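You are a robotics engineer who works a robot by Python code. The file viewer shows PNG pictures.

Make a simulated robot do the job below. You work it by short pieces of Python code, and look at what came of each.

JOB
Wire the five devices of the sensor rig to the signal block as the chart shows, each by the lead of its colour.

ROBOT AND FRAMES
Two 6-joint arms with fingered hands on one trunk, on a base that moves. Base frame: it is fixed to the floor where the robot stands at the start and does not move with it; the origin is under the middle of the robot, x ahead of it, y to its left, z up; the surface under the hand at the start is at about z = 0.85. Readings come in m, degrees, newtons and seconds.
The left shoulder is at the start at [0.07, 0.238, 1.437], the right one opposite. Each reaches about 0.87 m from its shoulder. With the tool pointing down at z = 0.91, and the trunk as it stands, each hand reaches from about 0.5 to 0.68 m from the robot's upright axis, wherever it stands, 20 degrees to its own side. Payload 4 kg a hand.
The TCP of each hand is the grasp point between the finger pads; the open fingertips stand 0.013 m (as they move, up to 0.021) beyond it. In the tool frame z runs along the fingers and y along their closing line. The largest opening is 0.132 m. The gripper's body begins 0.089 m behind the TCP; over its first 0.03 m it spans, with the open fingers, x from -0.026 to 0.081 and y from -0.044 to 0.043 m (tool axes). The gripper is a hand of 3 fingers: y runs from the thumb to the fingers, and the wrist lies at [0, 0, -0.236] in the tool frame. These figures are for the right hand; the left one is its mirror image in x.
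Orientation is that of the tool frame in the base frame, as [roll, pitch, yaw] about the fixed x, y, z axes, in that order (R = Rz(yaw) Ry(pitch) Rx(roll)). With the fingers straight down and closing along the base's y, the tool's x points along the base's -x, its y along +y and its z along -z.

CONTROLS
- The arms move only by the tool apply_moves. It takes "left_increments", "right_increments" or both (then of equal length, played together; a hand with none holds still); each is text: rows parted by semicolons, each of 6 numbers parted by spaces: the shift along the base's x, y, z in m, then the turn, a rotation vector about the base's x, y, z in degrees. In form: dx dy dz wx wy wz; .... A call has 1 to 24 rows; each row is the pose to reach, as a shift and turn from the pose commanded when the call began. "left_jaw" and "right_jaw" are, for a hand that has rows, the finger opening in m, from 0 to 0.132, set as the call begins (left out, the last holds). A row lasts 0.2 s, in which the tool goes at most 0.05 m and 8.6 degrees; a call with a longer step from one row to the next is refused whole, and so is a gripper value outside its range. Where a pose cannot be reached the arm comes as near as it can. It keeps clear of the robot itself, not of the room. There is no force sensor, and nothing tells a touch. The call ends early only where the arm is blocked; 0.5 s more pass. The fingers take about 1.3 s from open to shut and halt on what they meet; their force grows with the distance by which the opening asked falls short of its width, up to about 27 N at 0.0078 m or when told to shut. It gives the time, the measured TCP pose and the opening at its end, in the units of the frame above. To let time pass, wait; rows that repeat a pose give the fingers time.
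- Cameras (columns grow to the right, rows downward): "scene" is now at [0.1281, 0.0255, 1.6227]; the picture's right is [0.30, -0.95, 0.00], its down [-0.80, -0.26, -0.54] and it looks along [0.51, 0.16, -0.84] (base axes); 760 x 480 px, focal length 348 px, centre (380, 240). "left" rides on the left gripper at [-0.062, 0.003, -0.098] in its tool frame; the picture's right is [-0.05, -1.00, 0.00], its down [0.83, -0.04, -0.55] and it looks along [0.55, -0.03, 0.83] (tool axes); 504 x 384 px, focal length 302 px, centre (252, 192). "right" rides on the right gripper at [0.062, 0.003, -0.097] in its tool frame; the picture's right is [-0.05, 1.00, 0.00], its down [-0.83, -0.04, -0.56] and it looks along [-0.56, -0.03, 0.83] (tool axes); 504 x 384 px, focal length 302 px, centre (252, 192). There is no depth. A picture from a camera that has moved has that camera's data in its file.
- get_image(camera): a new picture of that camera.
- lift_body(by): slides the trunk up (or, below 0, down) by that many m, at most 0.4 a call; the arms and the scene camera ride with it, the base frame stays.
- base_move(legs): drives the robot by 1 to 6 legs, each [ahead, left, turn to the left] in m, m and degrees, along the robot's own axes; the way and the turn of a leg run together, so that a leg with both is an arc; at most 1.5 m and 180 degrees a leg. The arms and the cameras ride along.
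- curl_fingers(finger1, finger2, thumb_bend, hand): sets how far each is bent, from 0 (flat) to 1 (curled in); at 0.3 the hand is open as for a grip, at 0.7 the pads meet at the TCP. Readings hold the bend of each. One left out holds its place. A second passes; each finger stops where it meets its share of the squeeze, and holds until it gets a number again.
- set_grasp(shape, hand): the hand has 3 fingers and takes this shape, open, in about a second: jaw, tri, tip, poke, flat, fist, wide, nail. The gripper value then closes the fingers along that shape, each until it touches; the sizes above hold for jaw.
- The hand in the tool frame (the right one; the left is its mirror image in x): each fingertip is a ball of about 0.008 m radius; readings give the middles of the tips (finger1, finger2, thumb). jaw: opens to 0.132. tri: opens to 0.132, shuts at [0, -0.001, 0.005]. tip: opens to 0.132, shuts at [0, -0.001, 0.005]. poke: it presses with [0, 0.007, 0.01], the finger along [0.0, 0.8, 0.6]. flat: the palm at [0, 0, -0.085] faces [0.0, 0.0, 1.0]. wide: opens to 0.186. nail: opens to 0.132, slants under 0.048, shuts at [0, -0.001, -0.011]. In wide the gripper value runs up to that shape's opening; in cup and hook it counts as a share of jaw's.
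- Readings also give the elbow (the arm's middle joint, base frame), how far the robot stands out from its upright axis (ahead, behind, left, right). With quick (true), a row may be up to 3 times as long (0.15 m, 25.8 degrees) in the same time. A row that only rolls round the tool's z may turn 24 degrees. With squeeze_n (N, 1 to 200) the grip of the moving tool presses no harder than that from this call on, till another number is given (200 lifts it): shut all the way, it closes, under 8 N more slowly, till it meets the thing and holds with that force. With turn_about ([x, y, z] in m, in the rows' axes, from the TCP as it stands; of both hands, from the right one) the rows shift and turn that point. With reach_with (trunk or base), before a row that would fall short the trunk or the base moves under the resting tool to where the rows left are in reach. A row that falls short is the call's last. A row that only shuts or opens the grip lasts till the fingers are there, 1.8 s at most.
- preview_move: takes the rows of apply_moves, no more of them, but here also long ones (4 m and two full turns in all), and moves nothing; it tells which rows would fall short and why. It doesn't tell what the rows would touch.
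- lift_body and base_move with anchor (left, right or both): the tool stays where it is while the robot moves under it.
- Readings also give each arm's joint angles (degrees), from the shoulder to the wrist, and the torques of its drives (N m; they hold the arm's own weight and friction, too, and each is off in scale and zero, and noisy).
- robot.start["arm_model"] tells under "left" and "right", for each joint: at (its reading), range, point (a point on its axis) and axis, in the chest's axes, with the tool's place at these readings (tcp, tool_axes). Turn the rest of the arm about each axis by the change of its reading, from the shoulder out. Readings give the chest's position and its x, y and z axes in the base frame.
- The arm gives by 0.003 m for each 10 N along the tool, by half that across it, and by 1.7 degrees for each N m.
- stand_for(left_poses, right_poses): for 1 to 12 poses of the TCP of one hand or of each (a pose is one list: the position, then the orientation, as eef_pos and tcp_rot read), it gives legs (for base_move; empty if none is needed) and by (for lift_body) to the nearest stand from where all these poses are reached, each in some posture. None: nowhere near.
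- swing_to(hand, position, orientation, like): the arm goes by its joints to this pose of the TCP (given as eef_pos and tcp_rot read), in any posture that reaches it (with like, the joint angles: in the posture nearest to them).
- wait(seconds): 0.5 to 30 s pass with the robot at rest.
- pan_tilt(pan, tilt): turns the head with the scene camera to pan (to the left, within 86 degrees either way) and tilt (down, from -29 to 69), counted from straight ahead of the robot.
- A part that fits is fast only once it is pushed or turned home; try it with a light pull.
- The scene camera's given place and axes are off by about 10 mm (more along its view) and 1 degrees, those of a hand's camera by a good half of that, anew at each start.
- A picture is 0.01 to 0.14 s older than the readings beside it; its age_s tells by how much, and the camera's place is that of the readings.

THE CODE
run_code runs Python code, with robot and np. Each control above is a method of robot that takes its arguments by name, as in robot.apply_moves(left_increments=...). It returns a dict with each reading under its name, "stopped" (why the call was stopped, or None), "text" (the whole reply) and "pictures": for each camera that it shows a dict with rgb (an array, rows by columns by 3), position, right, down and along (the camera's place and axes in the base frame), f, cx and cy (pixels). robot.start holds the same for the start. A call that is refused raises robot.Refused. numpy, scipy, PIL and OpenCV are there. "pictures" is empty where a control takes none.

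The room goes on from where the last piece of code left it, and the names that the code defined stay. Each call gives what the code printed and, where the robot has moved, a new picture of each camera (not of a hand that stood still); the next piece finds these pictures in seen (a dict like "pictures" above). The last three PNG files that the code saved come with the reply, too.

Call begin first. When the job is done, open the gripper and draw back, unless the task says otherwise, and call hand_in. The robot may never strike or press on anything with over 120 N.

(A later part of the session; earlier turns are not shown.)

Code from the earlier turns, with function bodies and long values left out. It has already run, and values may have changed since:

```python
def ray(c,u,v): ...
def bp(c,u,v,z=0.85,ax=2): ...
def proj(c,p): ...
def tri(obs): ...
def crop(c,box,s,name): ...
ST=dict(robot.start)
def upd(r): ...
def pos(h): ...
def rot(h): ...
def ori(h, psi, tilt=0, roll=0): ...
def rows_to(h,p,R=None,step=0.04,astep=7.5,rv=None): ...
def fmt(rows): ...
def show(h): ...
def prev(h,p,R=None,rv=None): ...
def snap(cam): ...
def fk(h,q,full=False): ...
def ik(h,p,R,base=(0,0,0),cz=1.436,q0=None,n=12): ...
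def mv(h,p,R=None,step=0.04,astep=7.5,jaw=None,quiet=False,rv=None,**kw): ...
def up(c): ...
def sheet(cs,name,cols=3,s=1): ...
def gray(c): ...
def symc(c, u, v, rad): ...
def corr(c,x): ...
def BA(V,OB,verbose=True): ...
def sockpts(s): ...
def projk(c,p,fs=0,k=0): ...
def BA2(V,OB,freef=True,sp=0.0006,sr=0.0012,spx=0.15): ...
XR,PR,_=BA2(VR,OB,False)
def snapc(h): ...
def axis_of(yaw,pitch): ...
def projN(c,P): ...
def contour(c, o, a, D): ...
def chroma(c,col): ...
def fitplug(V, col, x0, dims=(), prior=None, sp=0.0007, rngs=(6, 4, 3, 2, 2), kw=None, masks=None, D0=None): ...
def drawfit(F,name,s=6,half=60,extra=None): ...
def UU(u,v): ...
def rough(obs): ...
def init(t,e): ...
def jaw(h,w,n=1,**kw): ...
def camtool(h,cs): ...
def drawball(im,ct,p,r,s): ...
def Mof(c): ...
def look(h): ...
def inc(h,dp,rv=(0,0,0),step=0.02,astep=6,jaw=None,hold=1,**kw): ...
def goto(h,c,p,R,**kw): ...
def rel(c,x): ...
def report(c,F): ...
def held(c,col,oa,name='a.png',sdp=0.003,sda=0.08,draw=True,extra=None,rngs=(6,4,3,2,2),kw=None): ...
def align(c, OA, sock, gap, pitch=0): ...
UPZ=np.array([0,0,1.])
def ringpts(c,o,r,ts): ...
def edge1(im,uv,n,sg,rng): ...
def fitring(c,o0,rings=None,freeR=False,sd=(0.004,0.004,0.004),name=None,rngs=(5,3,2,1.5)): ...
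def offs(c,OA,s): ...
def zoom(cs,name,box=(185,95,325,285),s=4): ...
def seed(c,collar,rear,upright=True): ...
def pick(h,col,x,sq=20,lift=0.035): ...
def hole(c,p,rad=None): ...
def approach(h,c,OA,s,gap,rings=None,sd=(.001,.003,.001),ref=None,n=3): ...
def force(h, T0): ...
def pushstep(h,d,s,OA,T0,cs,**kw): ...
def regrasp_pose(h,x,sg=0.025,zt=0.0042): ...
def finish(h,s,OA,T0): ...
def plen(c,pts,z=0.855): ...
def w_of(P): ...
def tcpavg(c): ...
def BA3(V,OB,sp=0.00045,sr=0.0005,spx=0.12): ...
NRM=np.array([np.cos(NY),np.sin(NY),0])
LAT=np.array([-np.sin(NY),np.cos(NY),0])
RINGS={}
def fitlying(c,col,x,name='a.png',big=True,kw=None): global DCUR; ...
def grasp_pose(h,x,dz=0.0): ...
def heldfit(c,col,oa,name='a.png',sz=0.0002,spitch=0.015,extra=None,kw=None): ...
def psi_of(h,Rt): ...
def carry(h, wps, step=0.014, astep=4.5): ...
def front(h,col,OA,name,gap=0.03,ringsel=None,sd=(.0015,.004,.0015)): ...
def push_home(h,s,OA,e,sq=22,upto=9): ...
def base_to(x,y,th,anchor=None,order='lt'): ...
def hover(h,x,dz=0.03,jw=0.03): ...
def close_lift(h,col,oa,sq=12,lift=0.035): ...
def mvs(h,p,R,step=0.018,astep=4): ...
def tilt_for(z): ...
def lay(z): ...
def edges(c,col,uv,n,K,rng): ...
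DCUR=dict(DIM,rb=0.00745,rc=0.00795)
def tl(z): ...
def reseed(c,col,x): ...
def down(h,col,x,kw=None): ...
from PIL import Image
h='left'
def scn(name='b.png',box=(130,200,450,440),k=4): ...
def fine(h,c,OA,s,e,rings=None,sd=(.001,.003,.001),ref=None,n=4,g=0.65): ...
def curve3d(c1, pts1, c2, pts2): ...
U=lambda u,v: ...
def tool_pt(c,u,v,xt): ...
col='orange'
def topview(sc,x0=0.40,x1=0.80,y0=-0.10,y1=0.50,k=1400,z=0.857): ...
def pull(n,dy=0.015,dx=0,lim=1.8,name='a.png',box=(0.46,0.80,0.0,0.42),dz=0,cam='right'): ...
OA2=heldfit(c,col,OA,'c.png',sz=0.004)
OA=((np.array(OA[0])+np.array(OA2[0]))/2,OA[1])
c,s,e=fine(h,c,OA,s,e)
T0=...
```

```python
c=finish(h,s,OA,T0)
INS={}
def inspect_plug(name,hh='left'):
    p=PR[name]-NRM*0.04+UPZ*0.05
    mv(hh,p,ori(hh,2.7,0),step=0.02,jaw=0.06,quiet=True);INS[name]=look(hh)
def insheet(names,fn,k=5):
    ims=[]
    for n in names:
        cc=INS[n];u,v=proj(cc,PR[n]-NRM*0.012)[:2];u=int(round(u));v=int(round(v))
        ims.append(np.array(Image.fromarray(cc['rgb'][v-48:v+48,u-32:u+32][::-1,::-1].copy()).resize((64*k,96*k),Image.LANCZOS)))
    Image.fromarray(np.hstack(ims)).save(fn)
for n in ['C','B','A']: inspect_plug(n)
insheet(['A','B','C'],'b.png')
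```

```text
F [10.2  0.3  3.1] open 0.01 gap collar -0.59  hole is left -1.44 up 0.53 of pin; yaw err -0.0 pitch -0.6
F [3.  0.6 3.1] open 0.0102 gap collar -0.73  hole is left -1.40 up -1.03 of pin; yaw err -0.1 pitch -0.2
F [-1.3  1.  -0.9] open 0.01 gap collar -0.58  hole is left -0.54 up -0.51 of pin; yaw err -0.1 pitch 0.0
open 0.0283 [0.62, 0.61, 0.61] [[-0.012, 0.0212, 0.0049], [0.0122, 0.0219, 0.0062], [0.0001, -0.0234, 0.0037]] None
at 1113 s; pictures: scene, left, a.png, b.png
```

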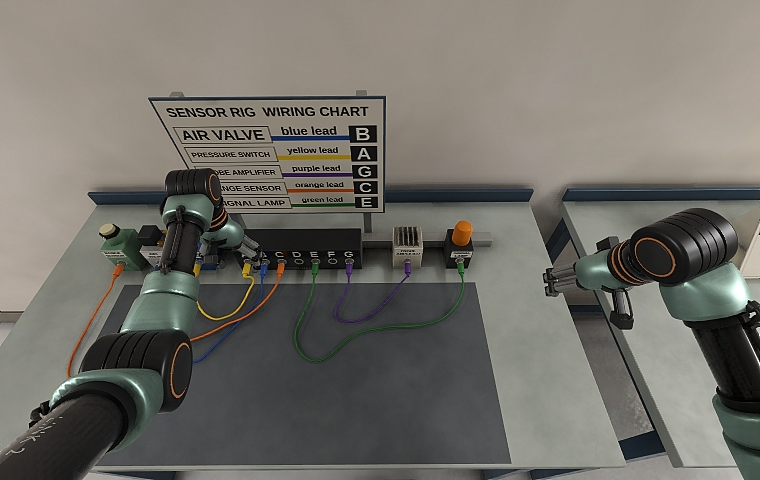

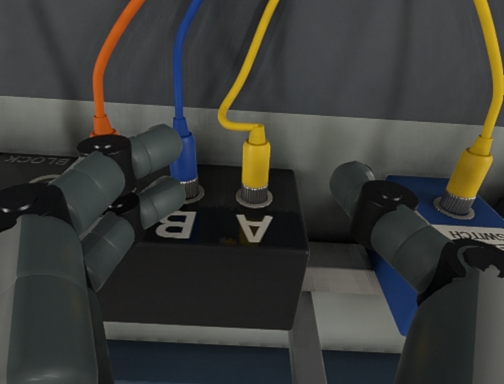

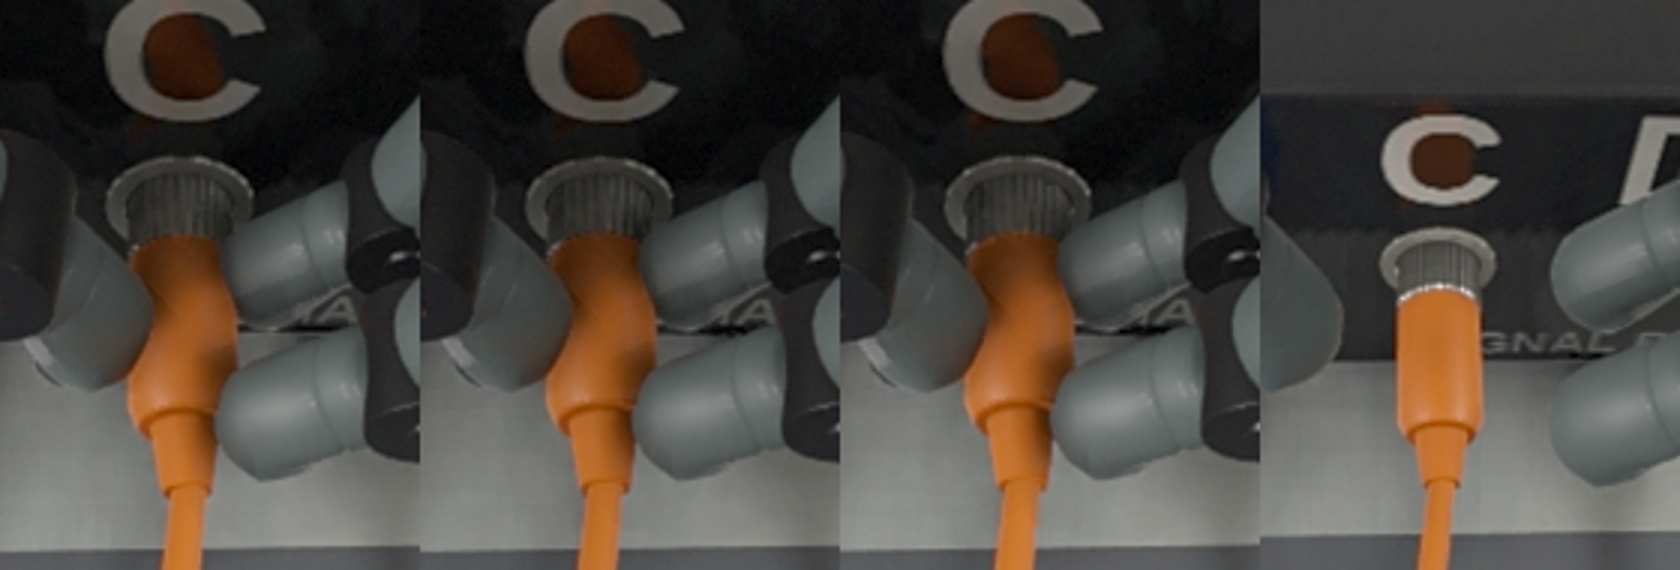

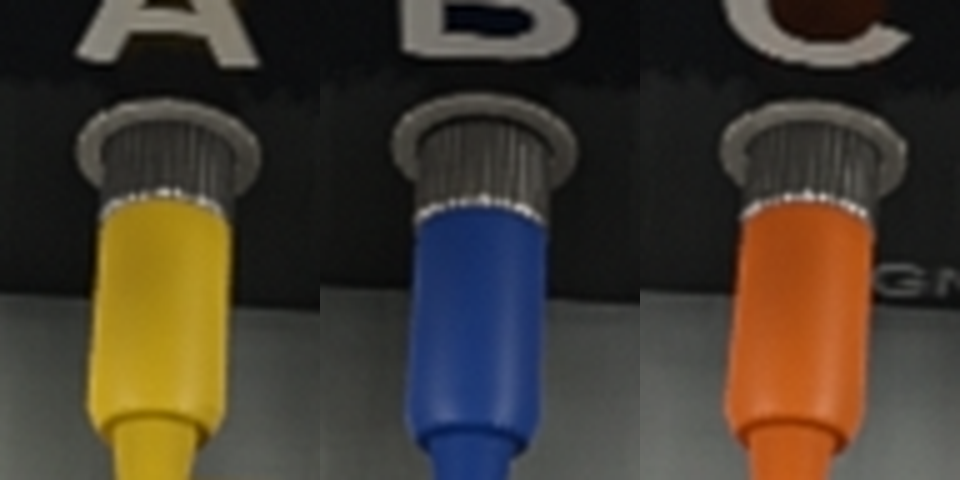

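```python
inspect_plug('press')
mv(h,pos(h)+[-0.03,0,0.02],rot(h),step=0.02,quiet=True)
base_to(0.135,0.38,3)
for n in ['range','valve']: 
    mv(h,PR[n]-NRM*0.07+UPZ*0.06,ori(h,2.7,0),step=0.03,quiet=True);inspect_plug(n);mv(h,PR[n]-NRM*0.075+UPZ*0.06,ori(h,2.7,0),step=0.03,quiet=True)
mv(h,[0.66,0.63,0.96],ori(h,2.7,0),step=0.03,quiet=True)
base_to(0.145,-0.03,3)
for n in ['E','G']: inspect_plug(n) if n=='E' else None
print(pos(h),ST['left_joint angles'])
insheet(['range','valve','press','A','B'],'a.png');insheet(['C','E'],'b.png')
```

```text
base [0.1316, 0.3792, 2.8] None []
base [0.149, -0.0333, 2.4] None []
[0.7243 0.3023 0.9409] [34.1, 8.5, 0.0, 64.2, 7.1, -98.3, -94.0]
at 1131 s; pictures: scene, right, left, a.png, b.png
```

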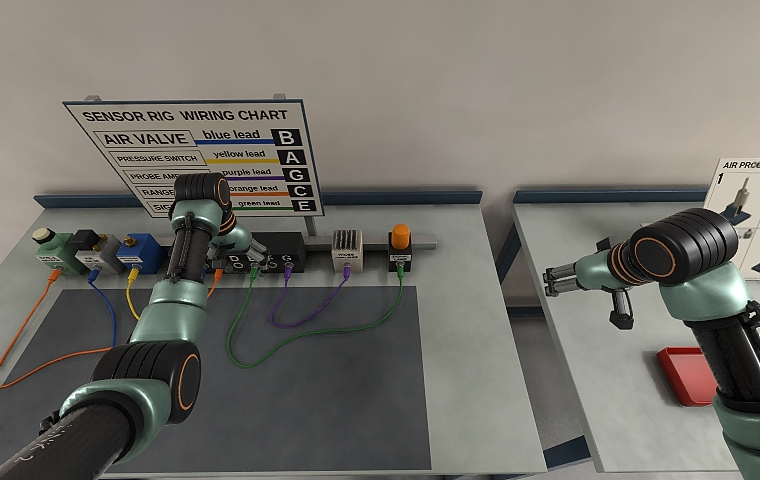

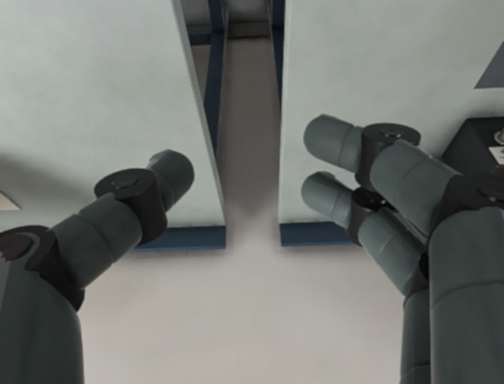

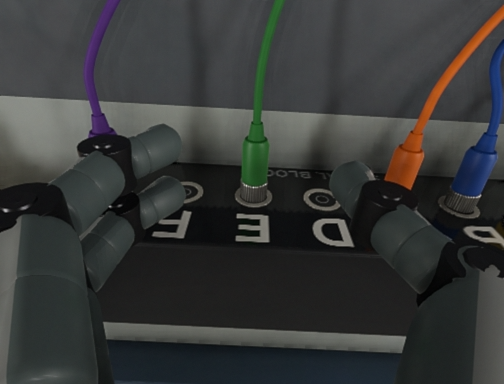

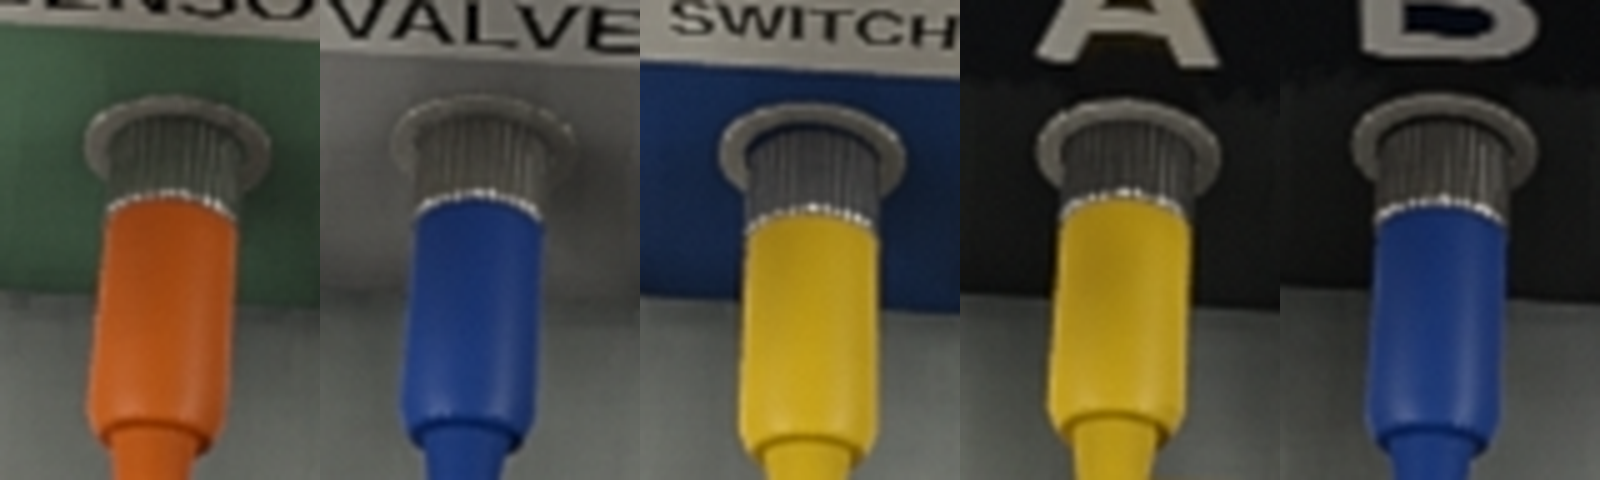

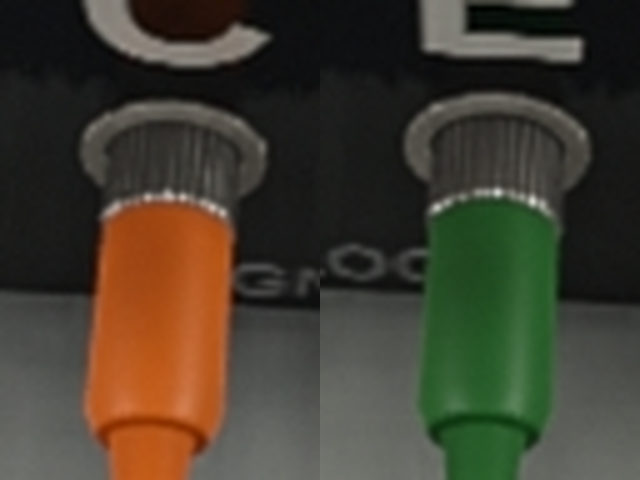

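```python
inspect_plug('G')
mv(h,[0.66,0.25,0.96],ori(h,2.7,0),step=0.03,quiet=True)
base_to(0.145,0.27,3);show('right')
mv('right',[0.68,-0.03,0.985],ori('right',2.7,4),step=0.03,jaw=0.06)
for n in ['amp','lamp']:
    mv('right',PR[n]-NRM*0.07+UPZ*0.06,ori('right',2.7,0),step=0.03,quiet=True);inspect_plug(n,'right');mv('right',PR[n]-NRM*0.075+UPZ*0.06,ori('right',2.7,0),step=0.03,quiet=True)
mv('right',[0.62,-0.05,1.06],ori('right',2.7,20),step=0.03,jaw=0.06)
insheet(['C','G','amp','lamp'],'a.png');show(h)
```

```text
base [0.1449, 0.2665, 2.5] None []
right t 1136.2 pos [ 0.6198 -0.0444  1.0679] rot [179.9, 19.9, -177.3] open 0.0394 q [2.3, 37.3, 0.0, 126.1, 36.1, -101.6, -68.7]
right t 1137.6 pos [ 0.6785 -0.0265  0.9859] rot [-179.8, 4.2, -177.1] open 0.0591 q [19.1, 14.8, 0.0, 94.7, 15.0, -109.3, -89.0]
right t 1146.9 pos [ 0.6235 -0.0503  1.0615] rot [-179.9, 19.8, -177.5] open 0.0593 q [1.6, 38.4, 0.0, 124.4, 36.5, -99.2, -69.0]
left t 1146.9 pos [0.6526 0.5554 0.9606] rot [-179.8, -0.1, 3.2] open 0.0599 q [21.0, 3.6, 0.0, 88.9, 3.4, -109.7, -89.8]
at 1147 s; pictures: scene, right, left, a.png
```

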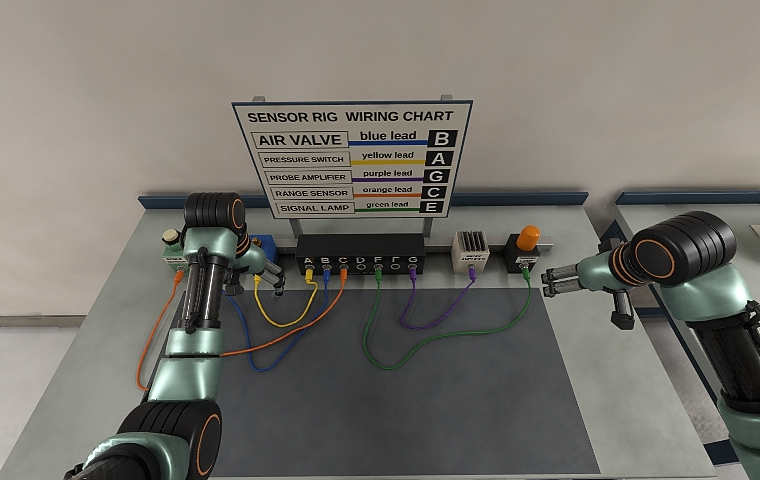

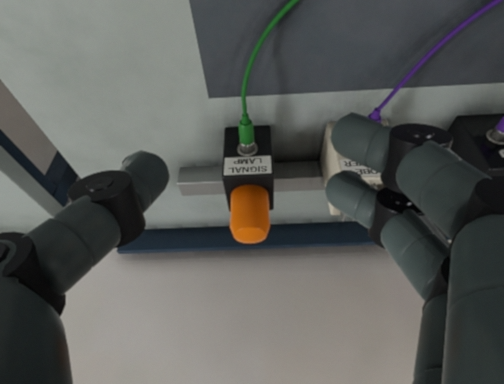

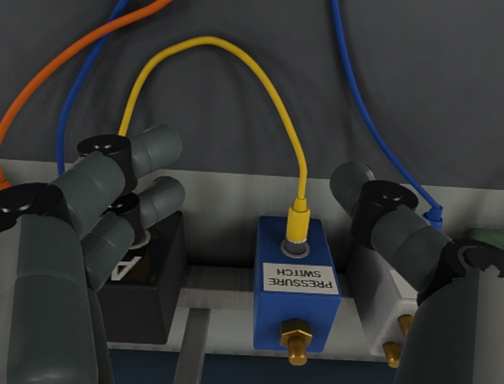

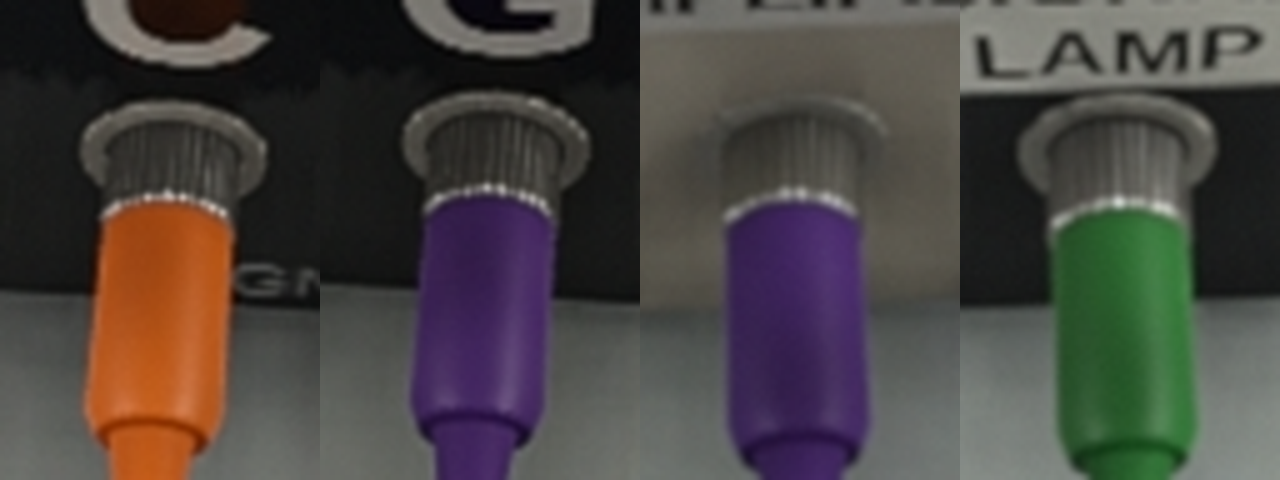

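```python
def regrip(h,col,name,gap=0.001):
    sg=-1 if h=='left' else 1
    OAn=(np.array([0.0245*(1 if h=='left' else -1),-0.001,0.0063]),np.array([1.0*(1 if h=='left' else -1),-0.045,0.025]));OAn=(OAn[0],OAn[1]/np.linalg.norm(OAn[1]))
    mv(h,PR[name]-NRM*0.034+UPZ*0.04,ori(h,2.7,1.5),step=0.015,jaw=0.028,quiet=True)
    c=look(h);s=fitring(c,PR[name],RINGS[h][:1],sd=(.001,.003,.001),name='b.png')[0][:3];print('ring',(s-PR[name])*1e3)
    s=PR[name]+LAT*((s-PR[name])@LAT)
    p,R=align(c,OAn,s,gap);goto(h,c,p+UPZ*0.014,R,step=0.008)
    for k in range(3):
        c=look(h);oa=(c['Rt'].inv().apply(s-NRM*gap-c['tcp']),c['Rt'].inv().apply(NRM));oa=heldfit(c,col,oa,'a.png',sz=0.0004)
        d=c['Rt'].apply(np.array(oa[0])-OAn[0]);print('d',np.round(d*1e3,1))
        s=c['tcp']+c['Rt'].apply(oa[0])+NRM*gap
        if np.linalg.norm(d)<0.0011 or k==2: break
        inc(h,d*(1 if k==0 else 0.75),step=0.005,hold=2)
    return c,oa,s
h='left';col='yellow'
c,oa,s=regrip(h,col,'press');sheet([c],'c.png',1,2)
```

```text
ring [ 0.3462 -0.3416 -0.3489]
in tool mm [24.34 -0.15 20.42] axis [ 0.996 -0.093  0.   ] | world [0.751  0.596  0.8899] [5.32 1.29] sd [0.28 0.09 0.32] [0.16 0.48] cost 0.36
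d [  0.2  -0.9 -14.1]
in tool mm [24.2  -1.53  7.51] axis [ 0.995 -0.095 -0.007] | world [0.752  0.5967 0.8898] [5.5  1.79] sd [0.28 0.07 0.28] [0.13 0.49] cost 0.41
d [-0.3  0.5 -1.2]
in tool mm [24.4  -0.93  6.77] axis [ 0.996 -0.094 -0.004] | world [0.7519 0.5952 0.89  ] [5.33 1.51] sd [0.28 0.08 0.28] [0.13 0.5 ] cost 0.30
d [-0.1 -0.1 -0.5]
at 1152 s; pictures: scene, left, b.png, a.png, c.png
```

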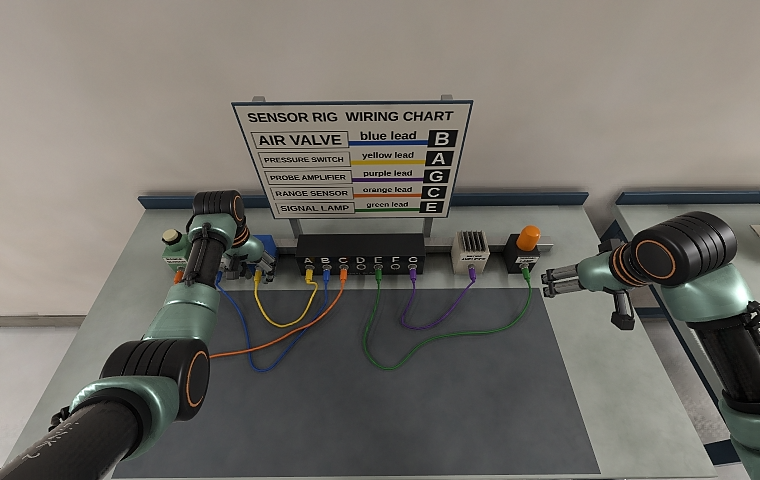

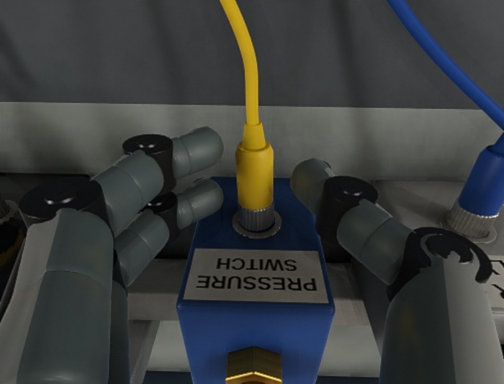

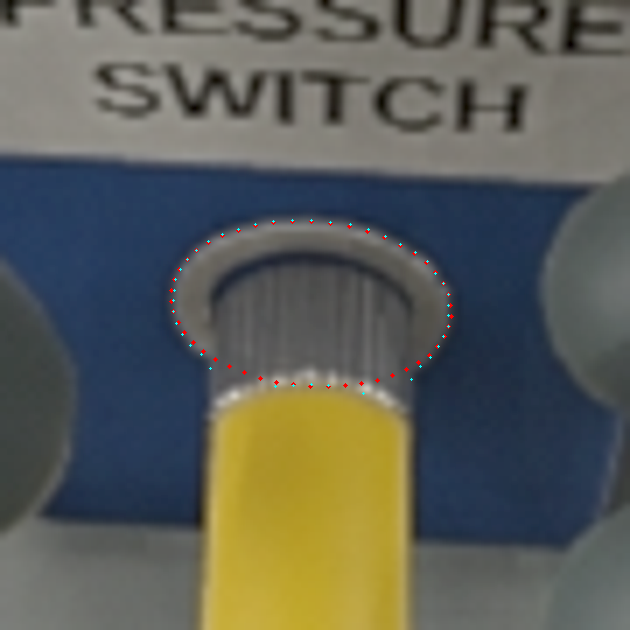

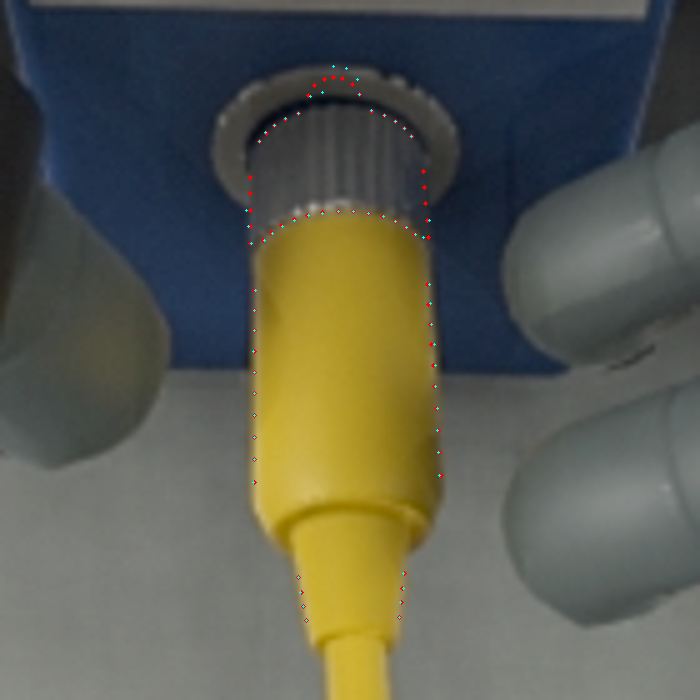

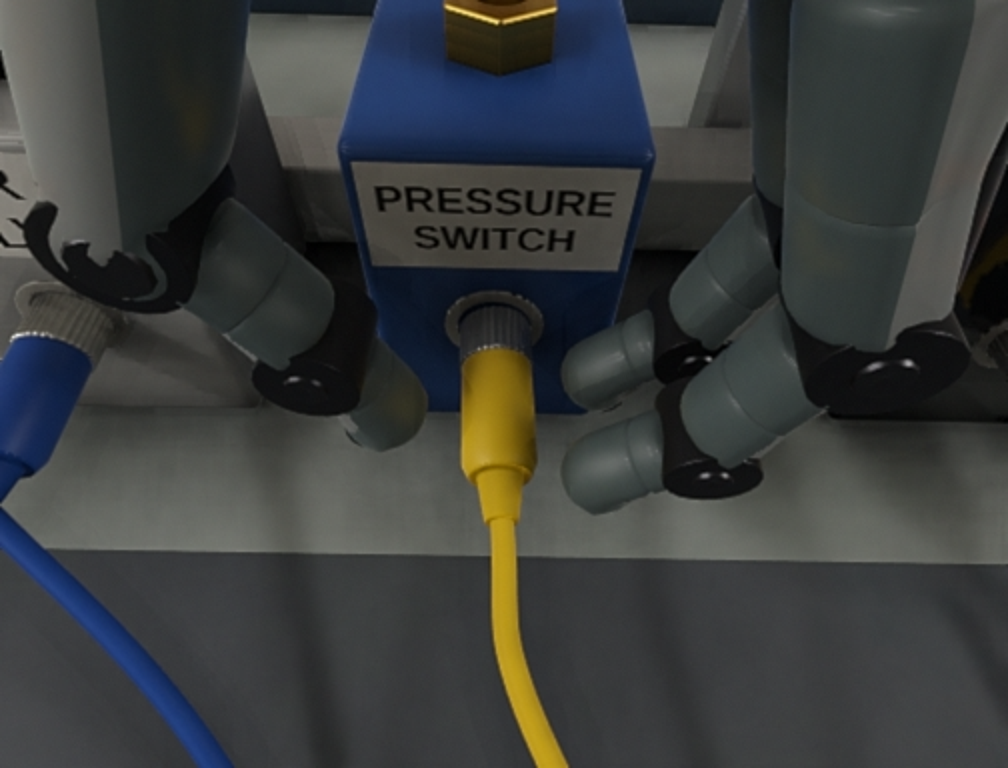

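```python
def repush(h,s,oa,fmax=14):
    inc(h,[0,0,-0.0004],hold=2)
    T0=np.array(ST[h+'_joint torques']);cs=[look(h)]
    jaw(h,0.0,n=5,squeeze_n=12);upd(robot.wait(seconds=0.5));print(force(h,T0),ST[h+'_opening'])
    jaw(h,0.0,n=2,squeeze_n=22);cs.append(look(h));o0=ST[h+'_opening'];print(force(h,T0),o0)
    for k in range(8):
        pushstep(h,0.002 if k<2 else 0.0015,s,oa,T0,cs)
        if force(h,T0)[0]>fmax: break
        if ST[h+'_opening']<o0-0.0012: print('slipping');break
    zoom(cs[:2]+cs[-2:],'a.png',s=3);return T0,cs
T0,cs=repush(h,s,oa)
```

```text
open 0.0094 [0.67, 0.67, 0.67] [[-0.0125, 0.0129, 0.0056], [0.0118, 0.0128, 0.0049], [0.0004, -0.0144, 0.0039]] None
[0.6 0.  0.5] 0.0094
open 0.0094 [0.67, 0.68, 0.67] [[-0.0125, 0.0129, 0.0056], [0.0118, 0.0128, 0.0049], [0.0001, -0.0134, 0.0044]] None
[0.6 0.  0.5] 0.0094
F [3.1 0.9 1.5] open 0.0088 gap collar 0.84  hole is left -1.43 up 1.54 of pin; yaw err 2.6 pitch 1.4
F [4.8 0.3 2.6] open 0.0088 gap collar 0.65  hole is left -1.31 up 1.61 of pin; yaw err 2.6 pitch 1.3
F [7.3 0.9 3.6] open 0.0088 gap collar -0.46  hole is left -1.65 up 2.18 of pin; yaw err 2.5 pitch 1.2
F [8.7 0.1 4.9] open 0.0088 gap collar -1.47  hole is left -0.75 up 2.48 of pin; yaw err 2.6 pitch 1.1
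F [11.3 -0.3  4.6] open 0.0088 gap collar -2.20  hole is left -2.30 up 2.78 of pin; yaw err 2.7 pitch 1.1
F [12.8 -0.5  4. ] open 0.0088 gap collar -2.37  hole is left -2.38 up 2.93 of pin; yaw err 2.7 pitch 1.0
F [14.3 -0.4  4.7] open 0.0088 gap collar -1.64  hole is left -1.87 up 2.47 of pin; yaw err 2.6 pitch 0.8
at 1160 s; pictures: scene, left, a.png
```

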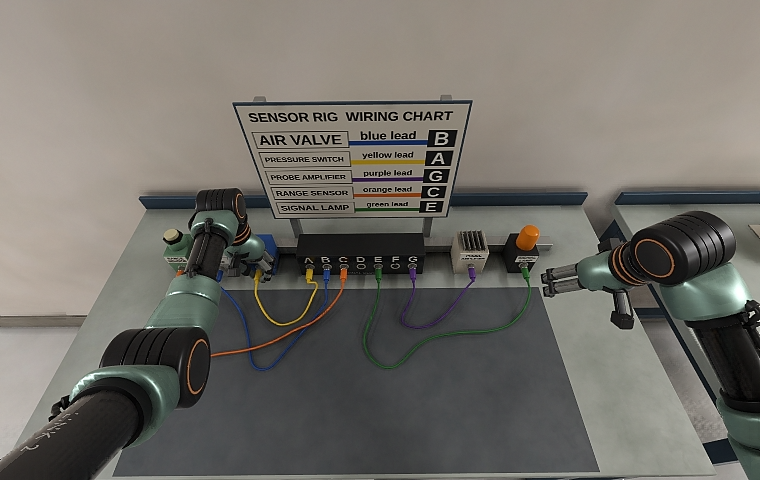

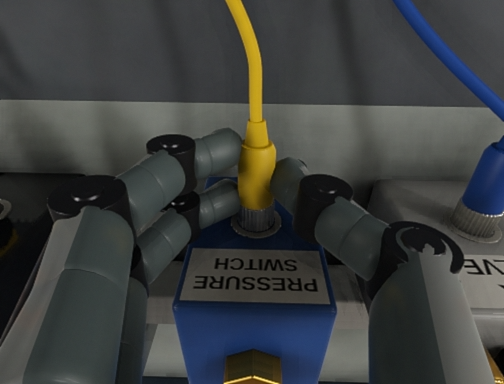

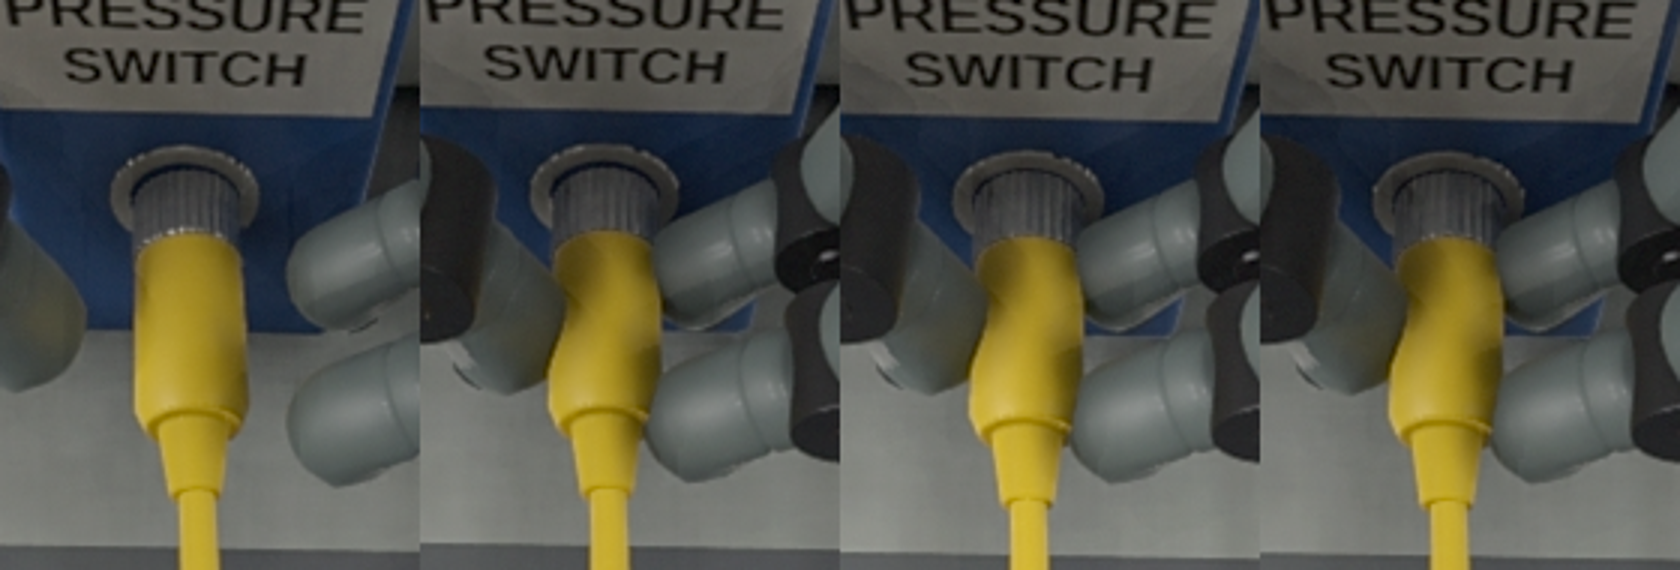

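```python
def depthpx(cc,col):
    # rows of ring top and of colour boundary along the plug's centre column (raw picture: socket is below the plug)
    im=cc['rgb'].astype(float);return im
def strip(cs,fn,box=(225,180,290,250),k=6):
    Image.fromarray(np.hstack([np.array(Image.fromarray(q['rgb'][box[1]:box[3],box[0]:box[2]][::-1,::-1].copy()).resize(((box[2]-box[0])*k,(box[3]-box[1])*k),Image.BICUBIC)) for q in cs])).save(fn)
cs=[look(h)]
inc(h,-NRM*0.002,hold=2);print(force(h,T0))
about=(NRM*0.026-UPZ*0.0065).tolist()
rows=[np.r_[0,0,0,v] for v in [UPZ*2,UPZ*2,-UPZ*2,-UPZ*2,UPZ*0,LAT*2,LAT*2,-LAT*2,-LAT*2,LAT*0,LAT*0]]
upd(robot.apply_moves(left_increments=fmt(rows),turn_about=about));print(force(h,T0),ST['left_opening'])
inc(h,NRM*0.002,hold=2);print(force(h,T0),ST['left_opening']);cs.append(look(h))
F=force(h,T0)[0];inc(h,-NRM*F*0.00065,hold=2);print(force(h,T0),ST['left_opening']);cs.append(look(h))
F=force(h,T0)[0];inc(h,-NRM*(F+4.5)*0.00062,hold=2);print(force(h,T0),ST['left_opening']);cs.append(look(h))
F=force(h,T0)[0];inc(h,-NRM*F*0.00062,hold=2);print(force(h,T0),ST['left_opening']);cs.append(look(h))
strip(cs,'a.png',k=5)
```

```text
[12.4 -0.7  3.5]
[11.4 -0.2  3.1] 0.0086
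[13.2 -0.5  3.4] 0.0088
[ 2.5 -0.3  1. ] 0.0087
[-2.6 -0.  -0.6] 0.0086
[-1.9 -0.2 -0.6] 0.0086
at 1166 s; pictures: scene, a.png
```

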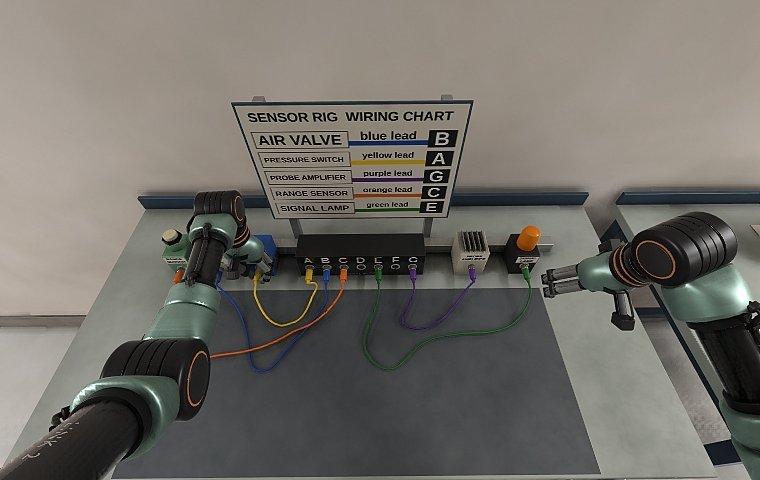

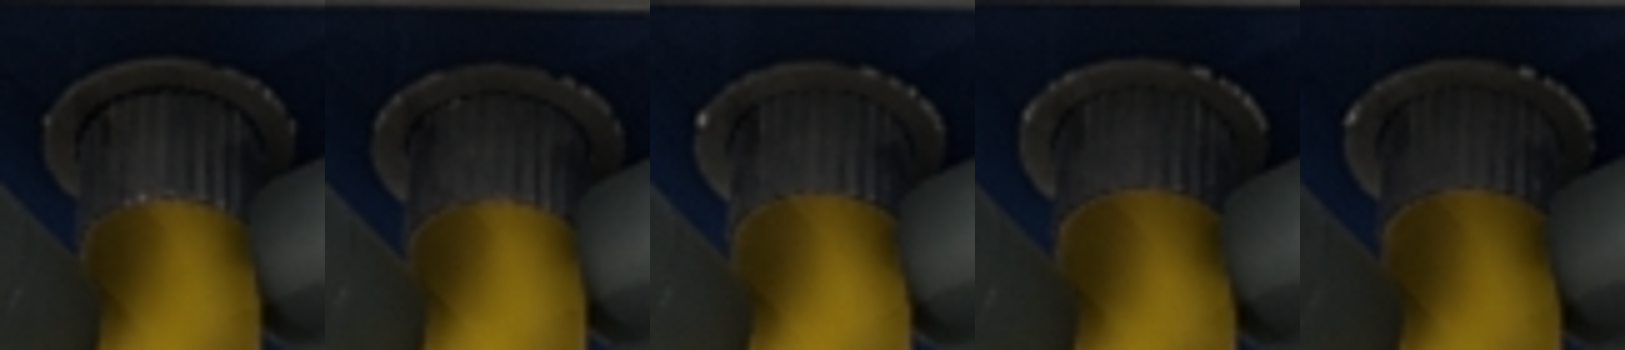

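```python
def letgo(h,T0):
    F=force(h,T0)[0];inc(h,NRM*(2.0-F)*0.0006,hold=2);print(force(h,T0))
    jaw(h,0.028,n=3)
    inc(h,-NRM*0.003+UPZ*0.02,step=0.007);inc(h,-NRM*0.010+UPZ*0.015,step=0.01)
letgo(h,T0)
INS['press0']=INS['press'];PR['press0']=PR['press'];inspect_plug('press');insheet(['press0','press','A'],'c.png')
mv(h,[0.69,0.50,0.95],ori(h,2.7,0),step=0.02,quiet=True)
base_to(0.145,0.17,3)
col='blue';c,oa,s=regrip(h,col,'B')
```

```text
[ 1.1 -0.6  0.5]
open 0.0285 [0.61, 0.61, 0.61] [[-0.0119, 0.0219, 0.0048], [0.0122, 0.0226, 0.0047], [0.0003, -0.0225, 0.0041]] None
base [0.1416, 0.1738, 2.9] None []
ring [0.9926 0.0617 0.1529]
in tool mm [25.66 -0.87 21.07] axis [ 0.998 -0.069 -0.008] | world [0.7595 0.4295 0.8905] [3.92 2.3 ] sd [0.3  0.09 0.33] [0.17 0.51] cost 0.49
d [  1.6  -0.2 -14.7]
in tool mm [24.41 -0.92  7.28] axis [ 0.998 -0.066 -0.013] | world [0.7606 0.4301 0.8902] [3.82 2.5 ] sd [0.3  0.07 0.3 ] [0.14 0.5 ] cost 0.46
d [-0.1 -0.1 -1. ]
at 1178 s; pictures: scene, right, left, c.png, b.png, a.png
```

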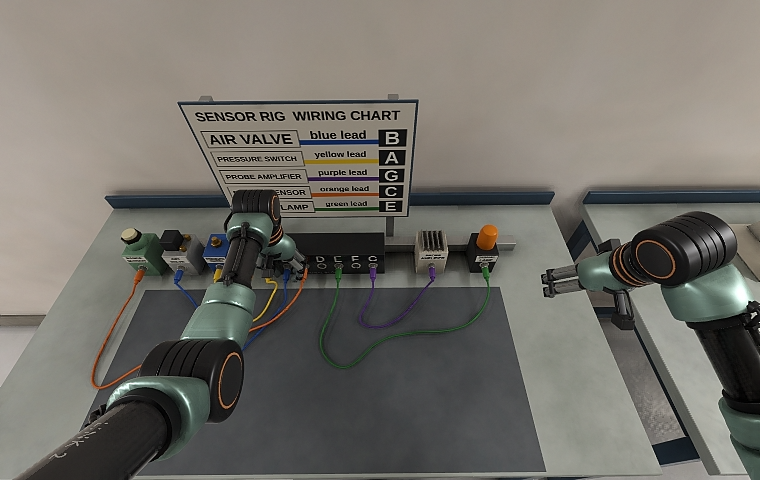

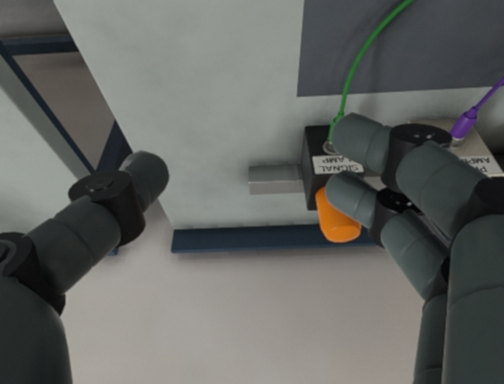

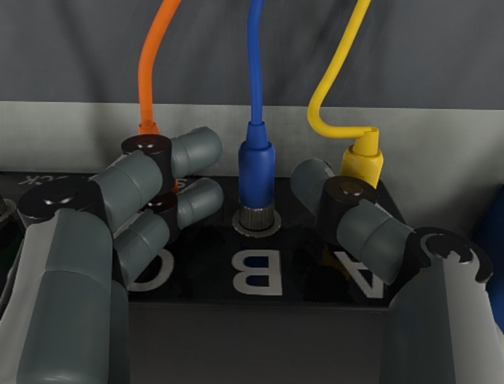

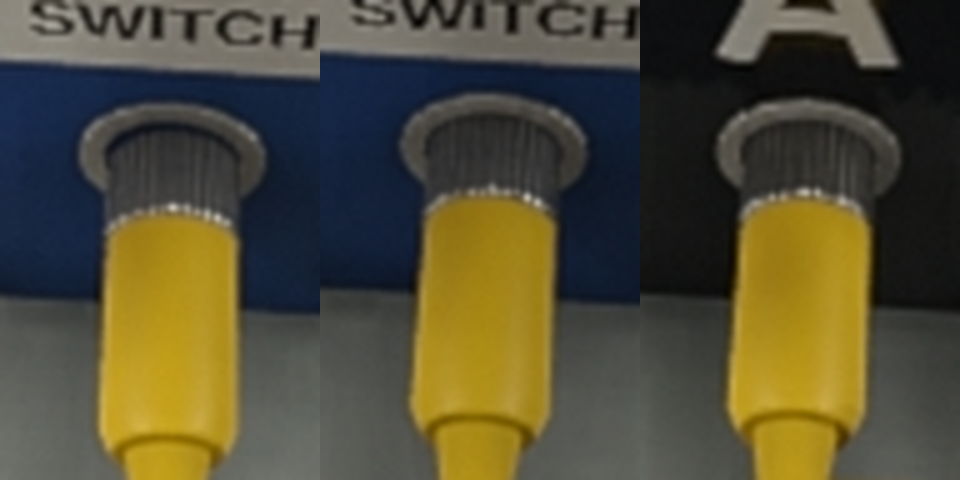

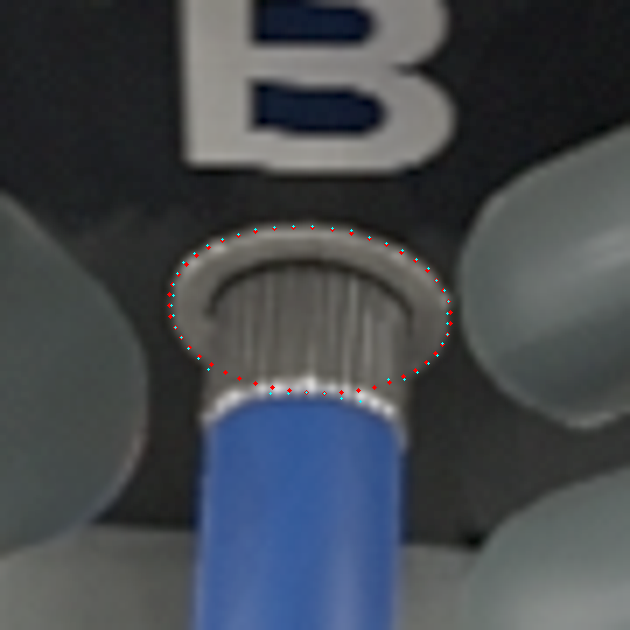

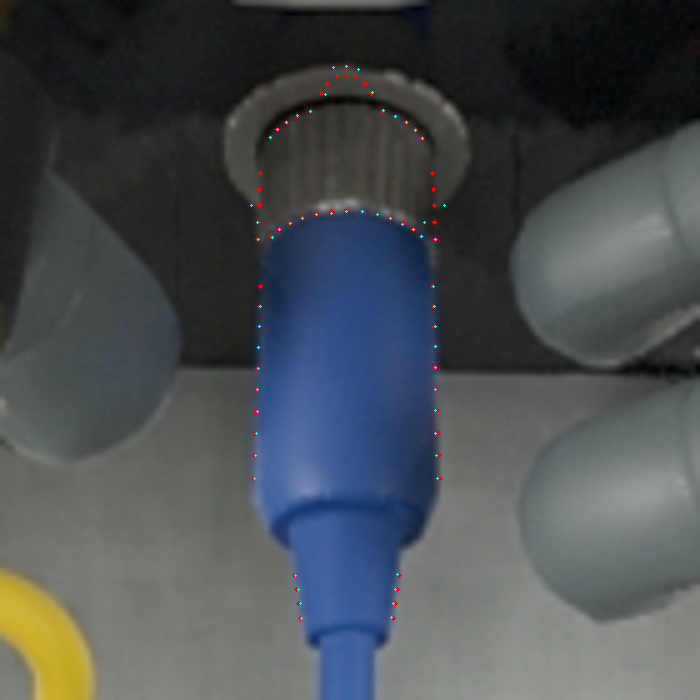

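```python
def reseat(h,s,oa):
    T0,cs=repush(h,s,oa,fmax=10);cs=[cs[0],look(h)]
    rows=[np.r_[0,0,0,v] for v in [UPZ*2,UPZ*2,-UPZ*2,-UPZ*2,UPZ*0,LAT*2,LAT*2,-LAT*2,-LAT*2,LAT*0,LAT*0]]
    upd(robot.apply_moves(**{h+'_increments':fmt(rows)},turn_about=about));print('rock',force(h,T0),ST[h+'_opening']);cs.append(look(h))
    F=force(h,T0)[0];inc(h,-NRM*F*0.00065,hold=2);print(force(h,T0),ST[h+'_opening']);cs.append(look(h))
    F=force(h,T0)[0];inc(h,-NRM*(F+3.5)*0.00062,hold=2);print(force(h,T0),ST[h+'_opening']);cs.append(look(h))
    strip(cs,'b.png',k=5);return T0
inc(h,[0,0,-0.0007],hold=2)
T0=reseat(h,s,oa)
```

```text
open 0.0091 [0.67, 0.68, 0.67] [[-0.0123, 0.0123, 0.0056], [0.0125, 0.0121, 0.0054], [-0.001, -0.014, 0.004]] None
[-0.   1.5  3.8] 0.0091
open 0.0094 [0.67, 0.68, 0.67] [[-0.0123, 0.0123, 0.0056], [0.0125, 0.0121, 0.0054], [-0.0003, -0.0128, 0.0039]] None
[0.  1.2 3.8] 0.0094
F [1.7 2.1 3.7] open 0.0093 gap collar 1.81  hole is left -0.44 up 1.85 of pin; yaw err 1.1 pitch 2.4
F [4.  2.5 5.4] open 0.0094 gap collar 1.58  hole is left -0.29 up 2.14 of pin; yaw err 1.1 pitch 2.2
F [5.2 2.6 6.3] open 0.0094 gap collar 1.87  hole is left 0.08 up 2.71 of pin; yaw err 1.1 pitch 2.2
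F [9.3 2.5 7.1] open 0.0094 gap collar 1.46  hole is left -0.21 up 3.07 of pin; yaw err 1.1 pitch 1.9
F [11.2  2.3  7.7] open 0.0094 gap collar 1.41  hole is left -0.40 up 2.90 of pin; yaw err 1.0 pitch 1.7
rock [10.9  0.8  5.2] 0.0095
[1.8 1.1 3.5] 0.0094
[-3.5  2.2  2.6] 0.0094
at 1190 s; pictures: scene, left, a.png, b.png
```

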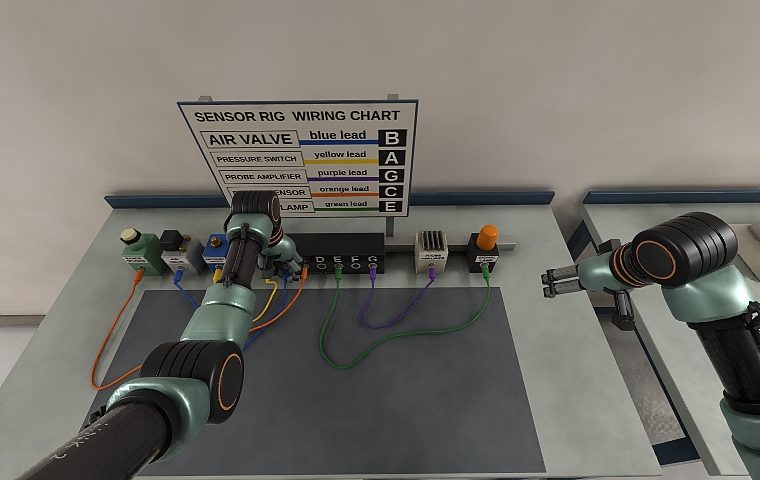

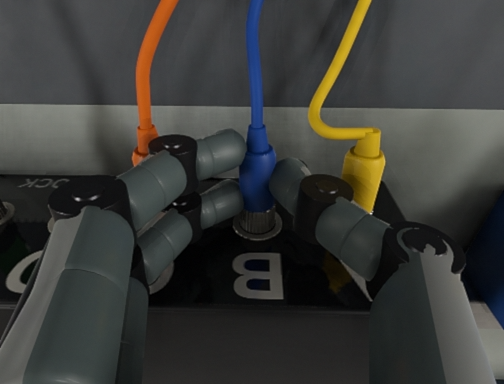

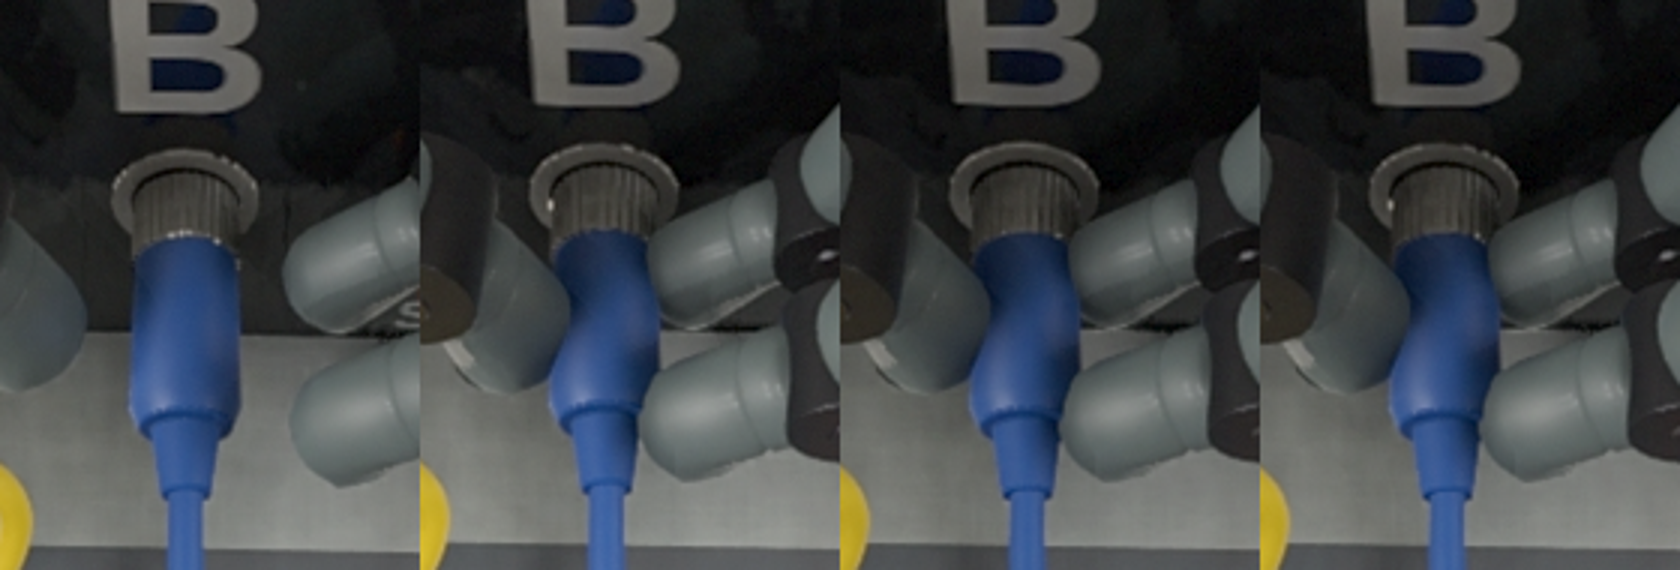

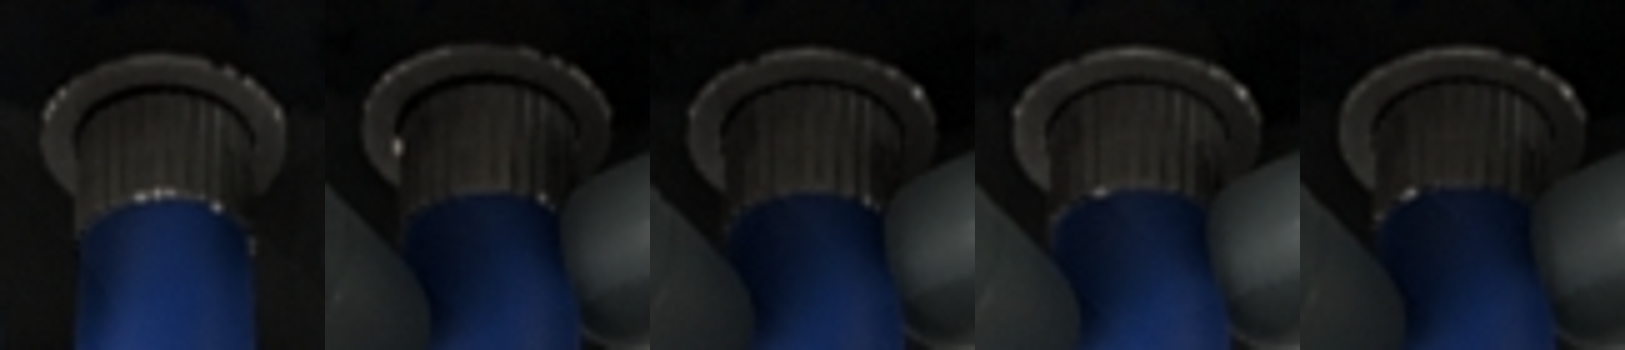

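```python
cs=[look(h)]
inc(h,NRM*0.003+UPZ*0.0015,hold=2);print(force(h,T0));cs.append(look(h))
rows=[np.r_[NRM*0.002+UPZ*0.0005,LAT*1.0],np.r_[NRM*0.004+UPZ*0.001,LAT*2.0],np.r_[NRM*0.004+UPZ*0.001,LAT*2.0]]
upd(robot.apply_moves(left_increments=fmt(rows),turn_about=about));print(force(h,T0),ST['left_opening']);cs.append(look(h))
F=force(h,T0)[0];inc(h,-NRM*(F-1)*0.00062-UPZ*0.0007,hold=2);print(force(h,T0));cs.append(look(h))
jaw(h,0.028,n=3);cs.append(look(h));strip(cs,'b.png',k=5)
inc(h,-NRM*0.003+UPZ*0.02,step=0.007);inc(h,-NRM*0.010+UPZ*0.015,step=0.01)
INS['B0']=INS['B'];PR['B0']=PR['B']
for n in ['B','A','C']: inspect_plug(n)
insheet(['B0','A','B','C'],'c.png')
```

```text
[0.7 2.9 6.1]
[5.4 2.3 7.9] 0.0093
[3.1 2.7 6.6]
open 0.0264 [0.62, 0.62, 0.62] [[-0.0123, 0.0231, 0.0041], [0.0124, 0.0206, 0.0045], [0.0008, -0.0233, 0.0031]] None
at 1200 s; pictures: scene, left, b.png, c.png
```

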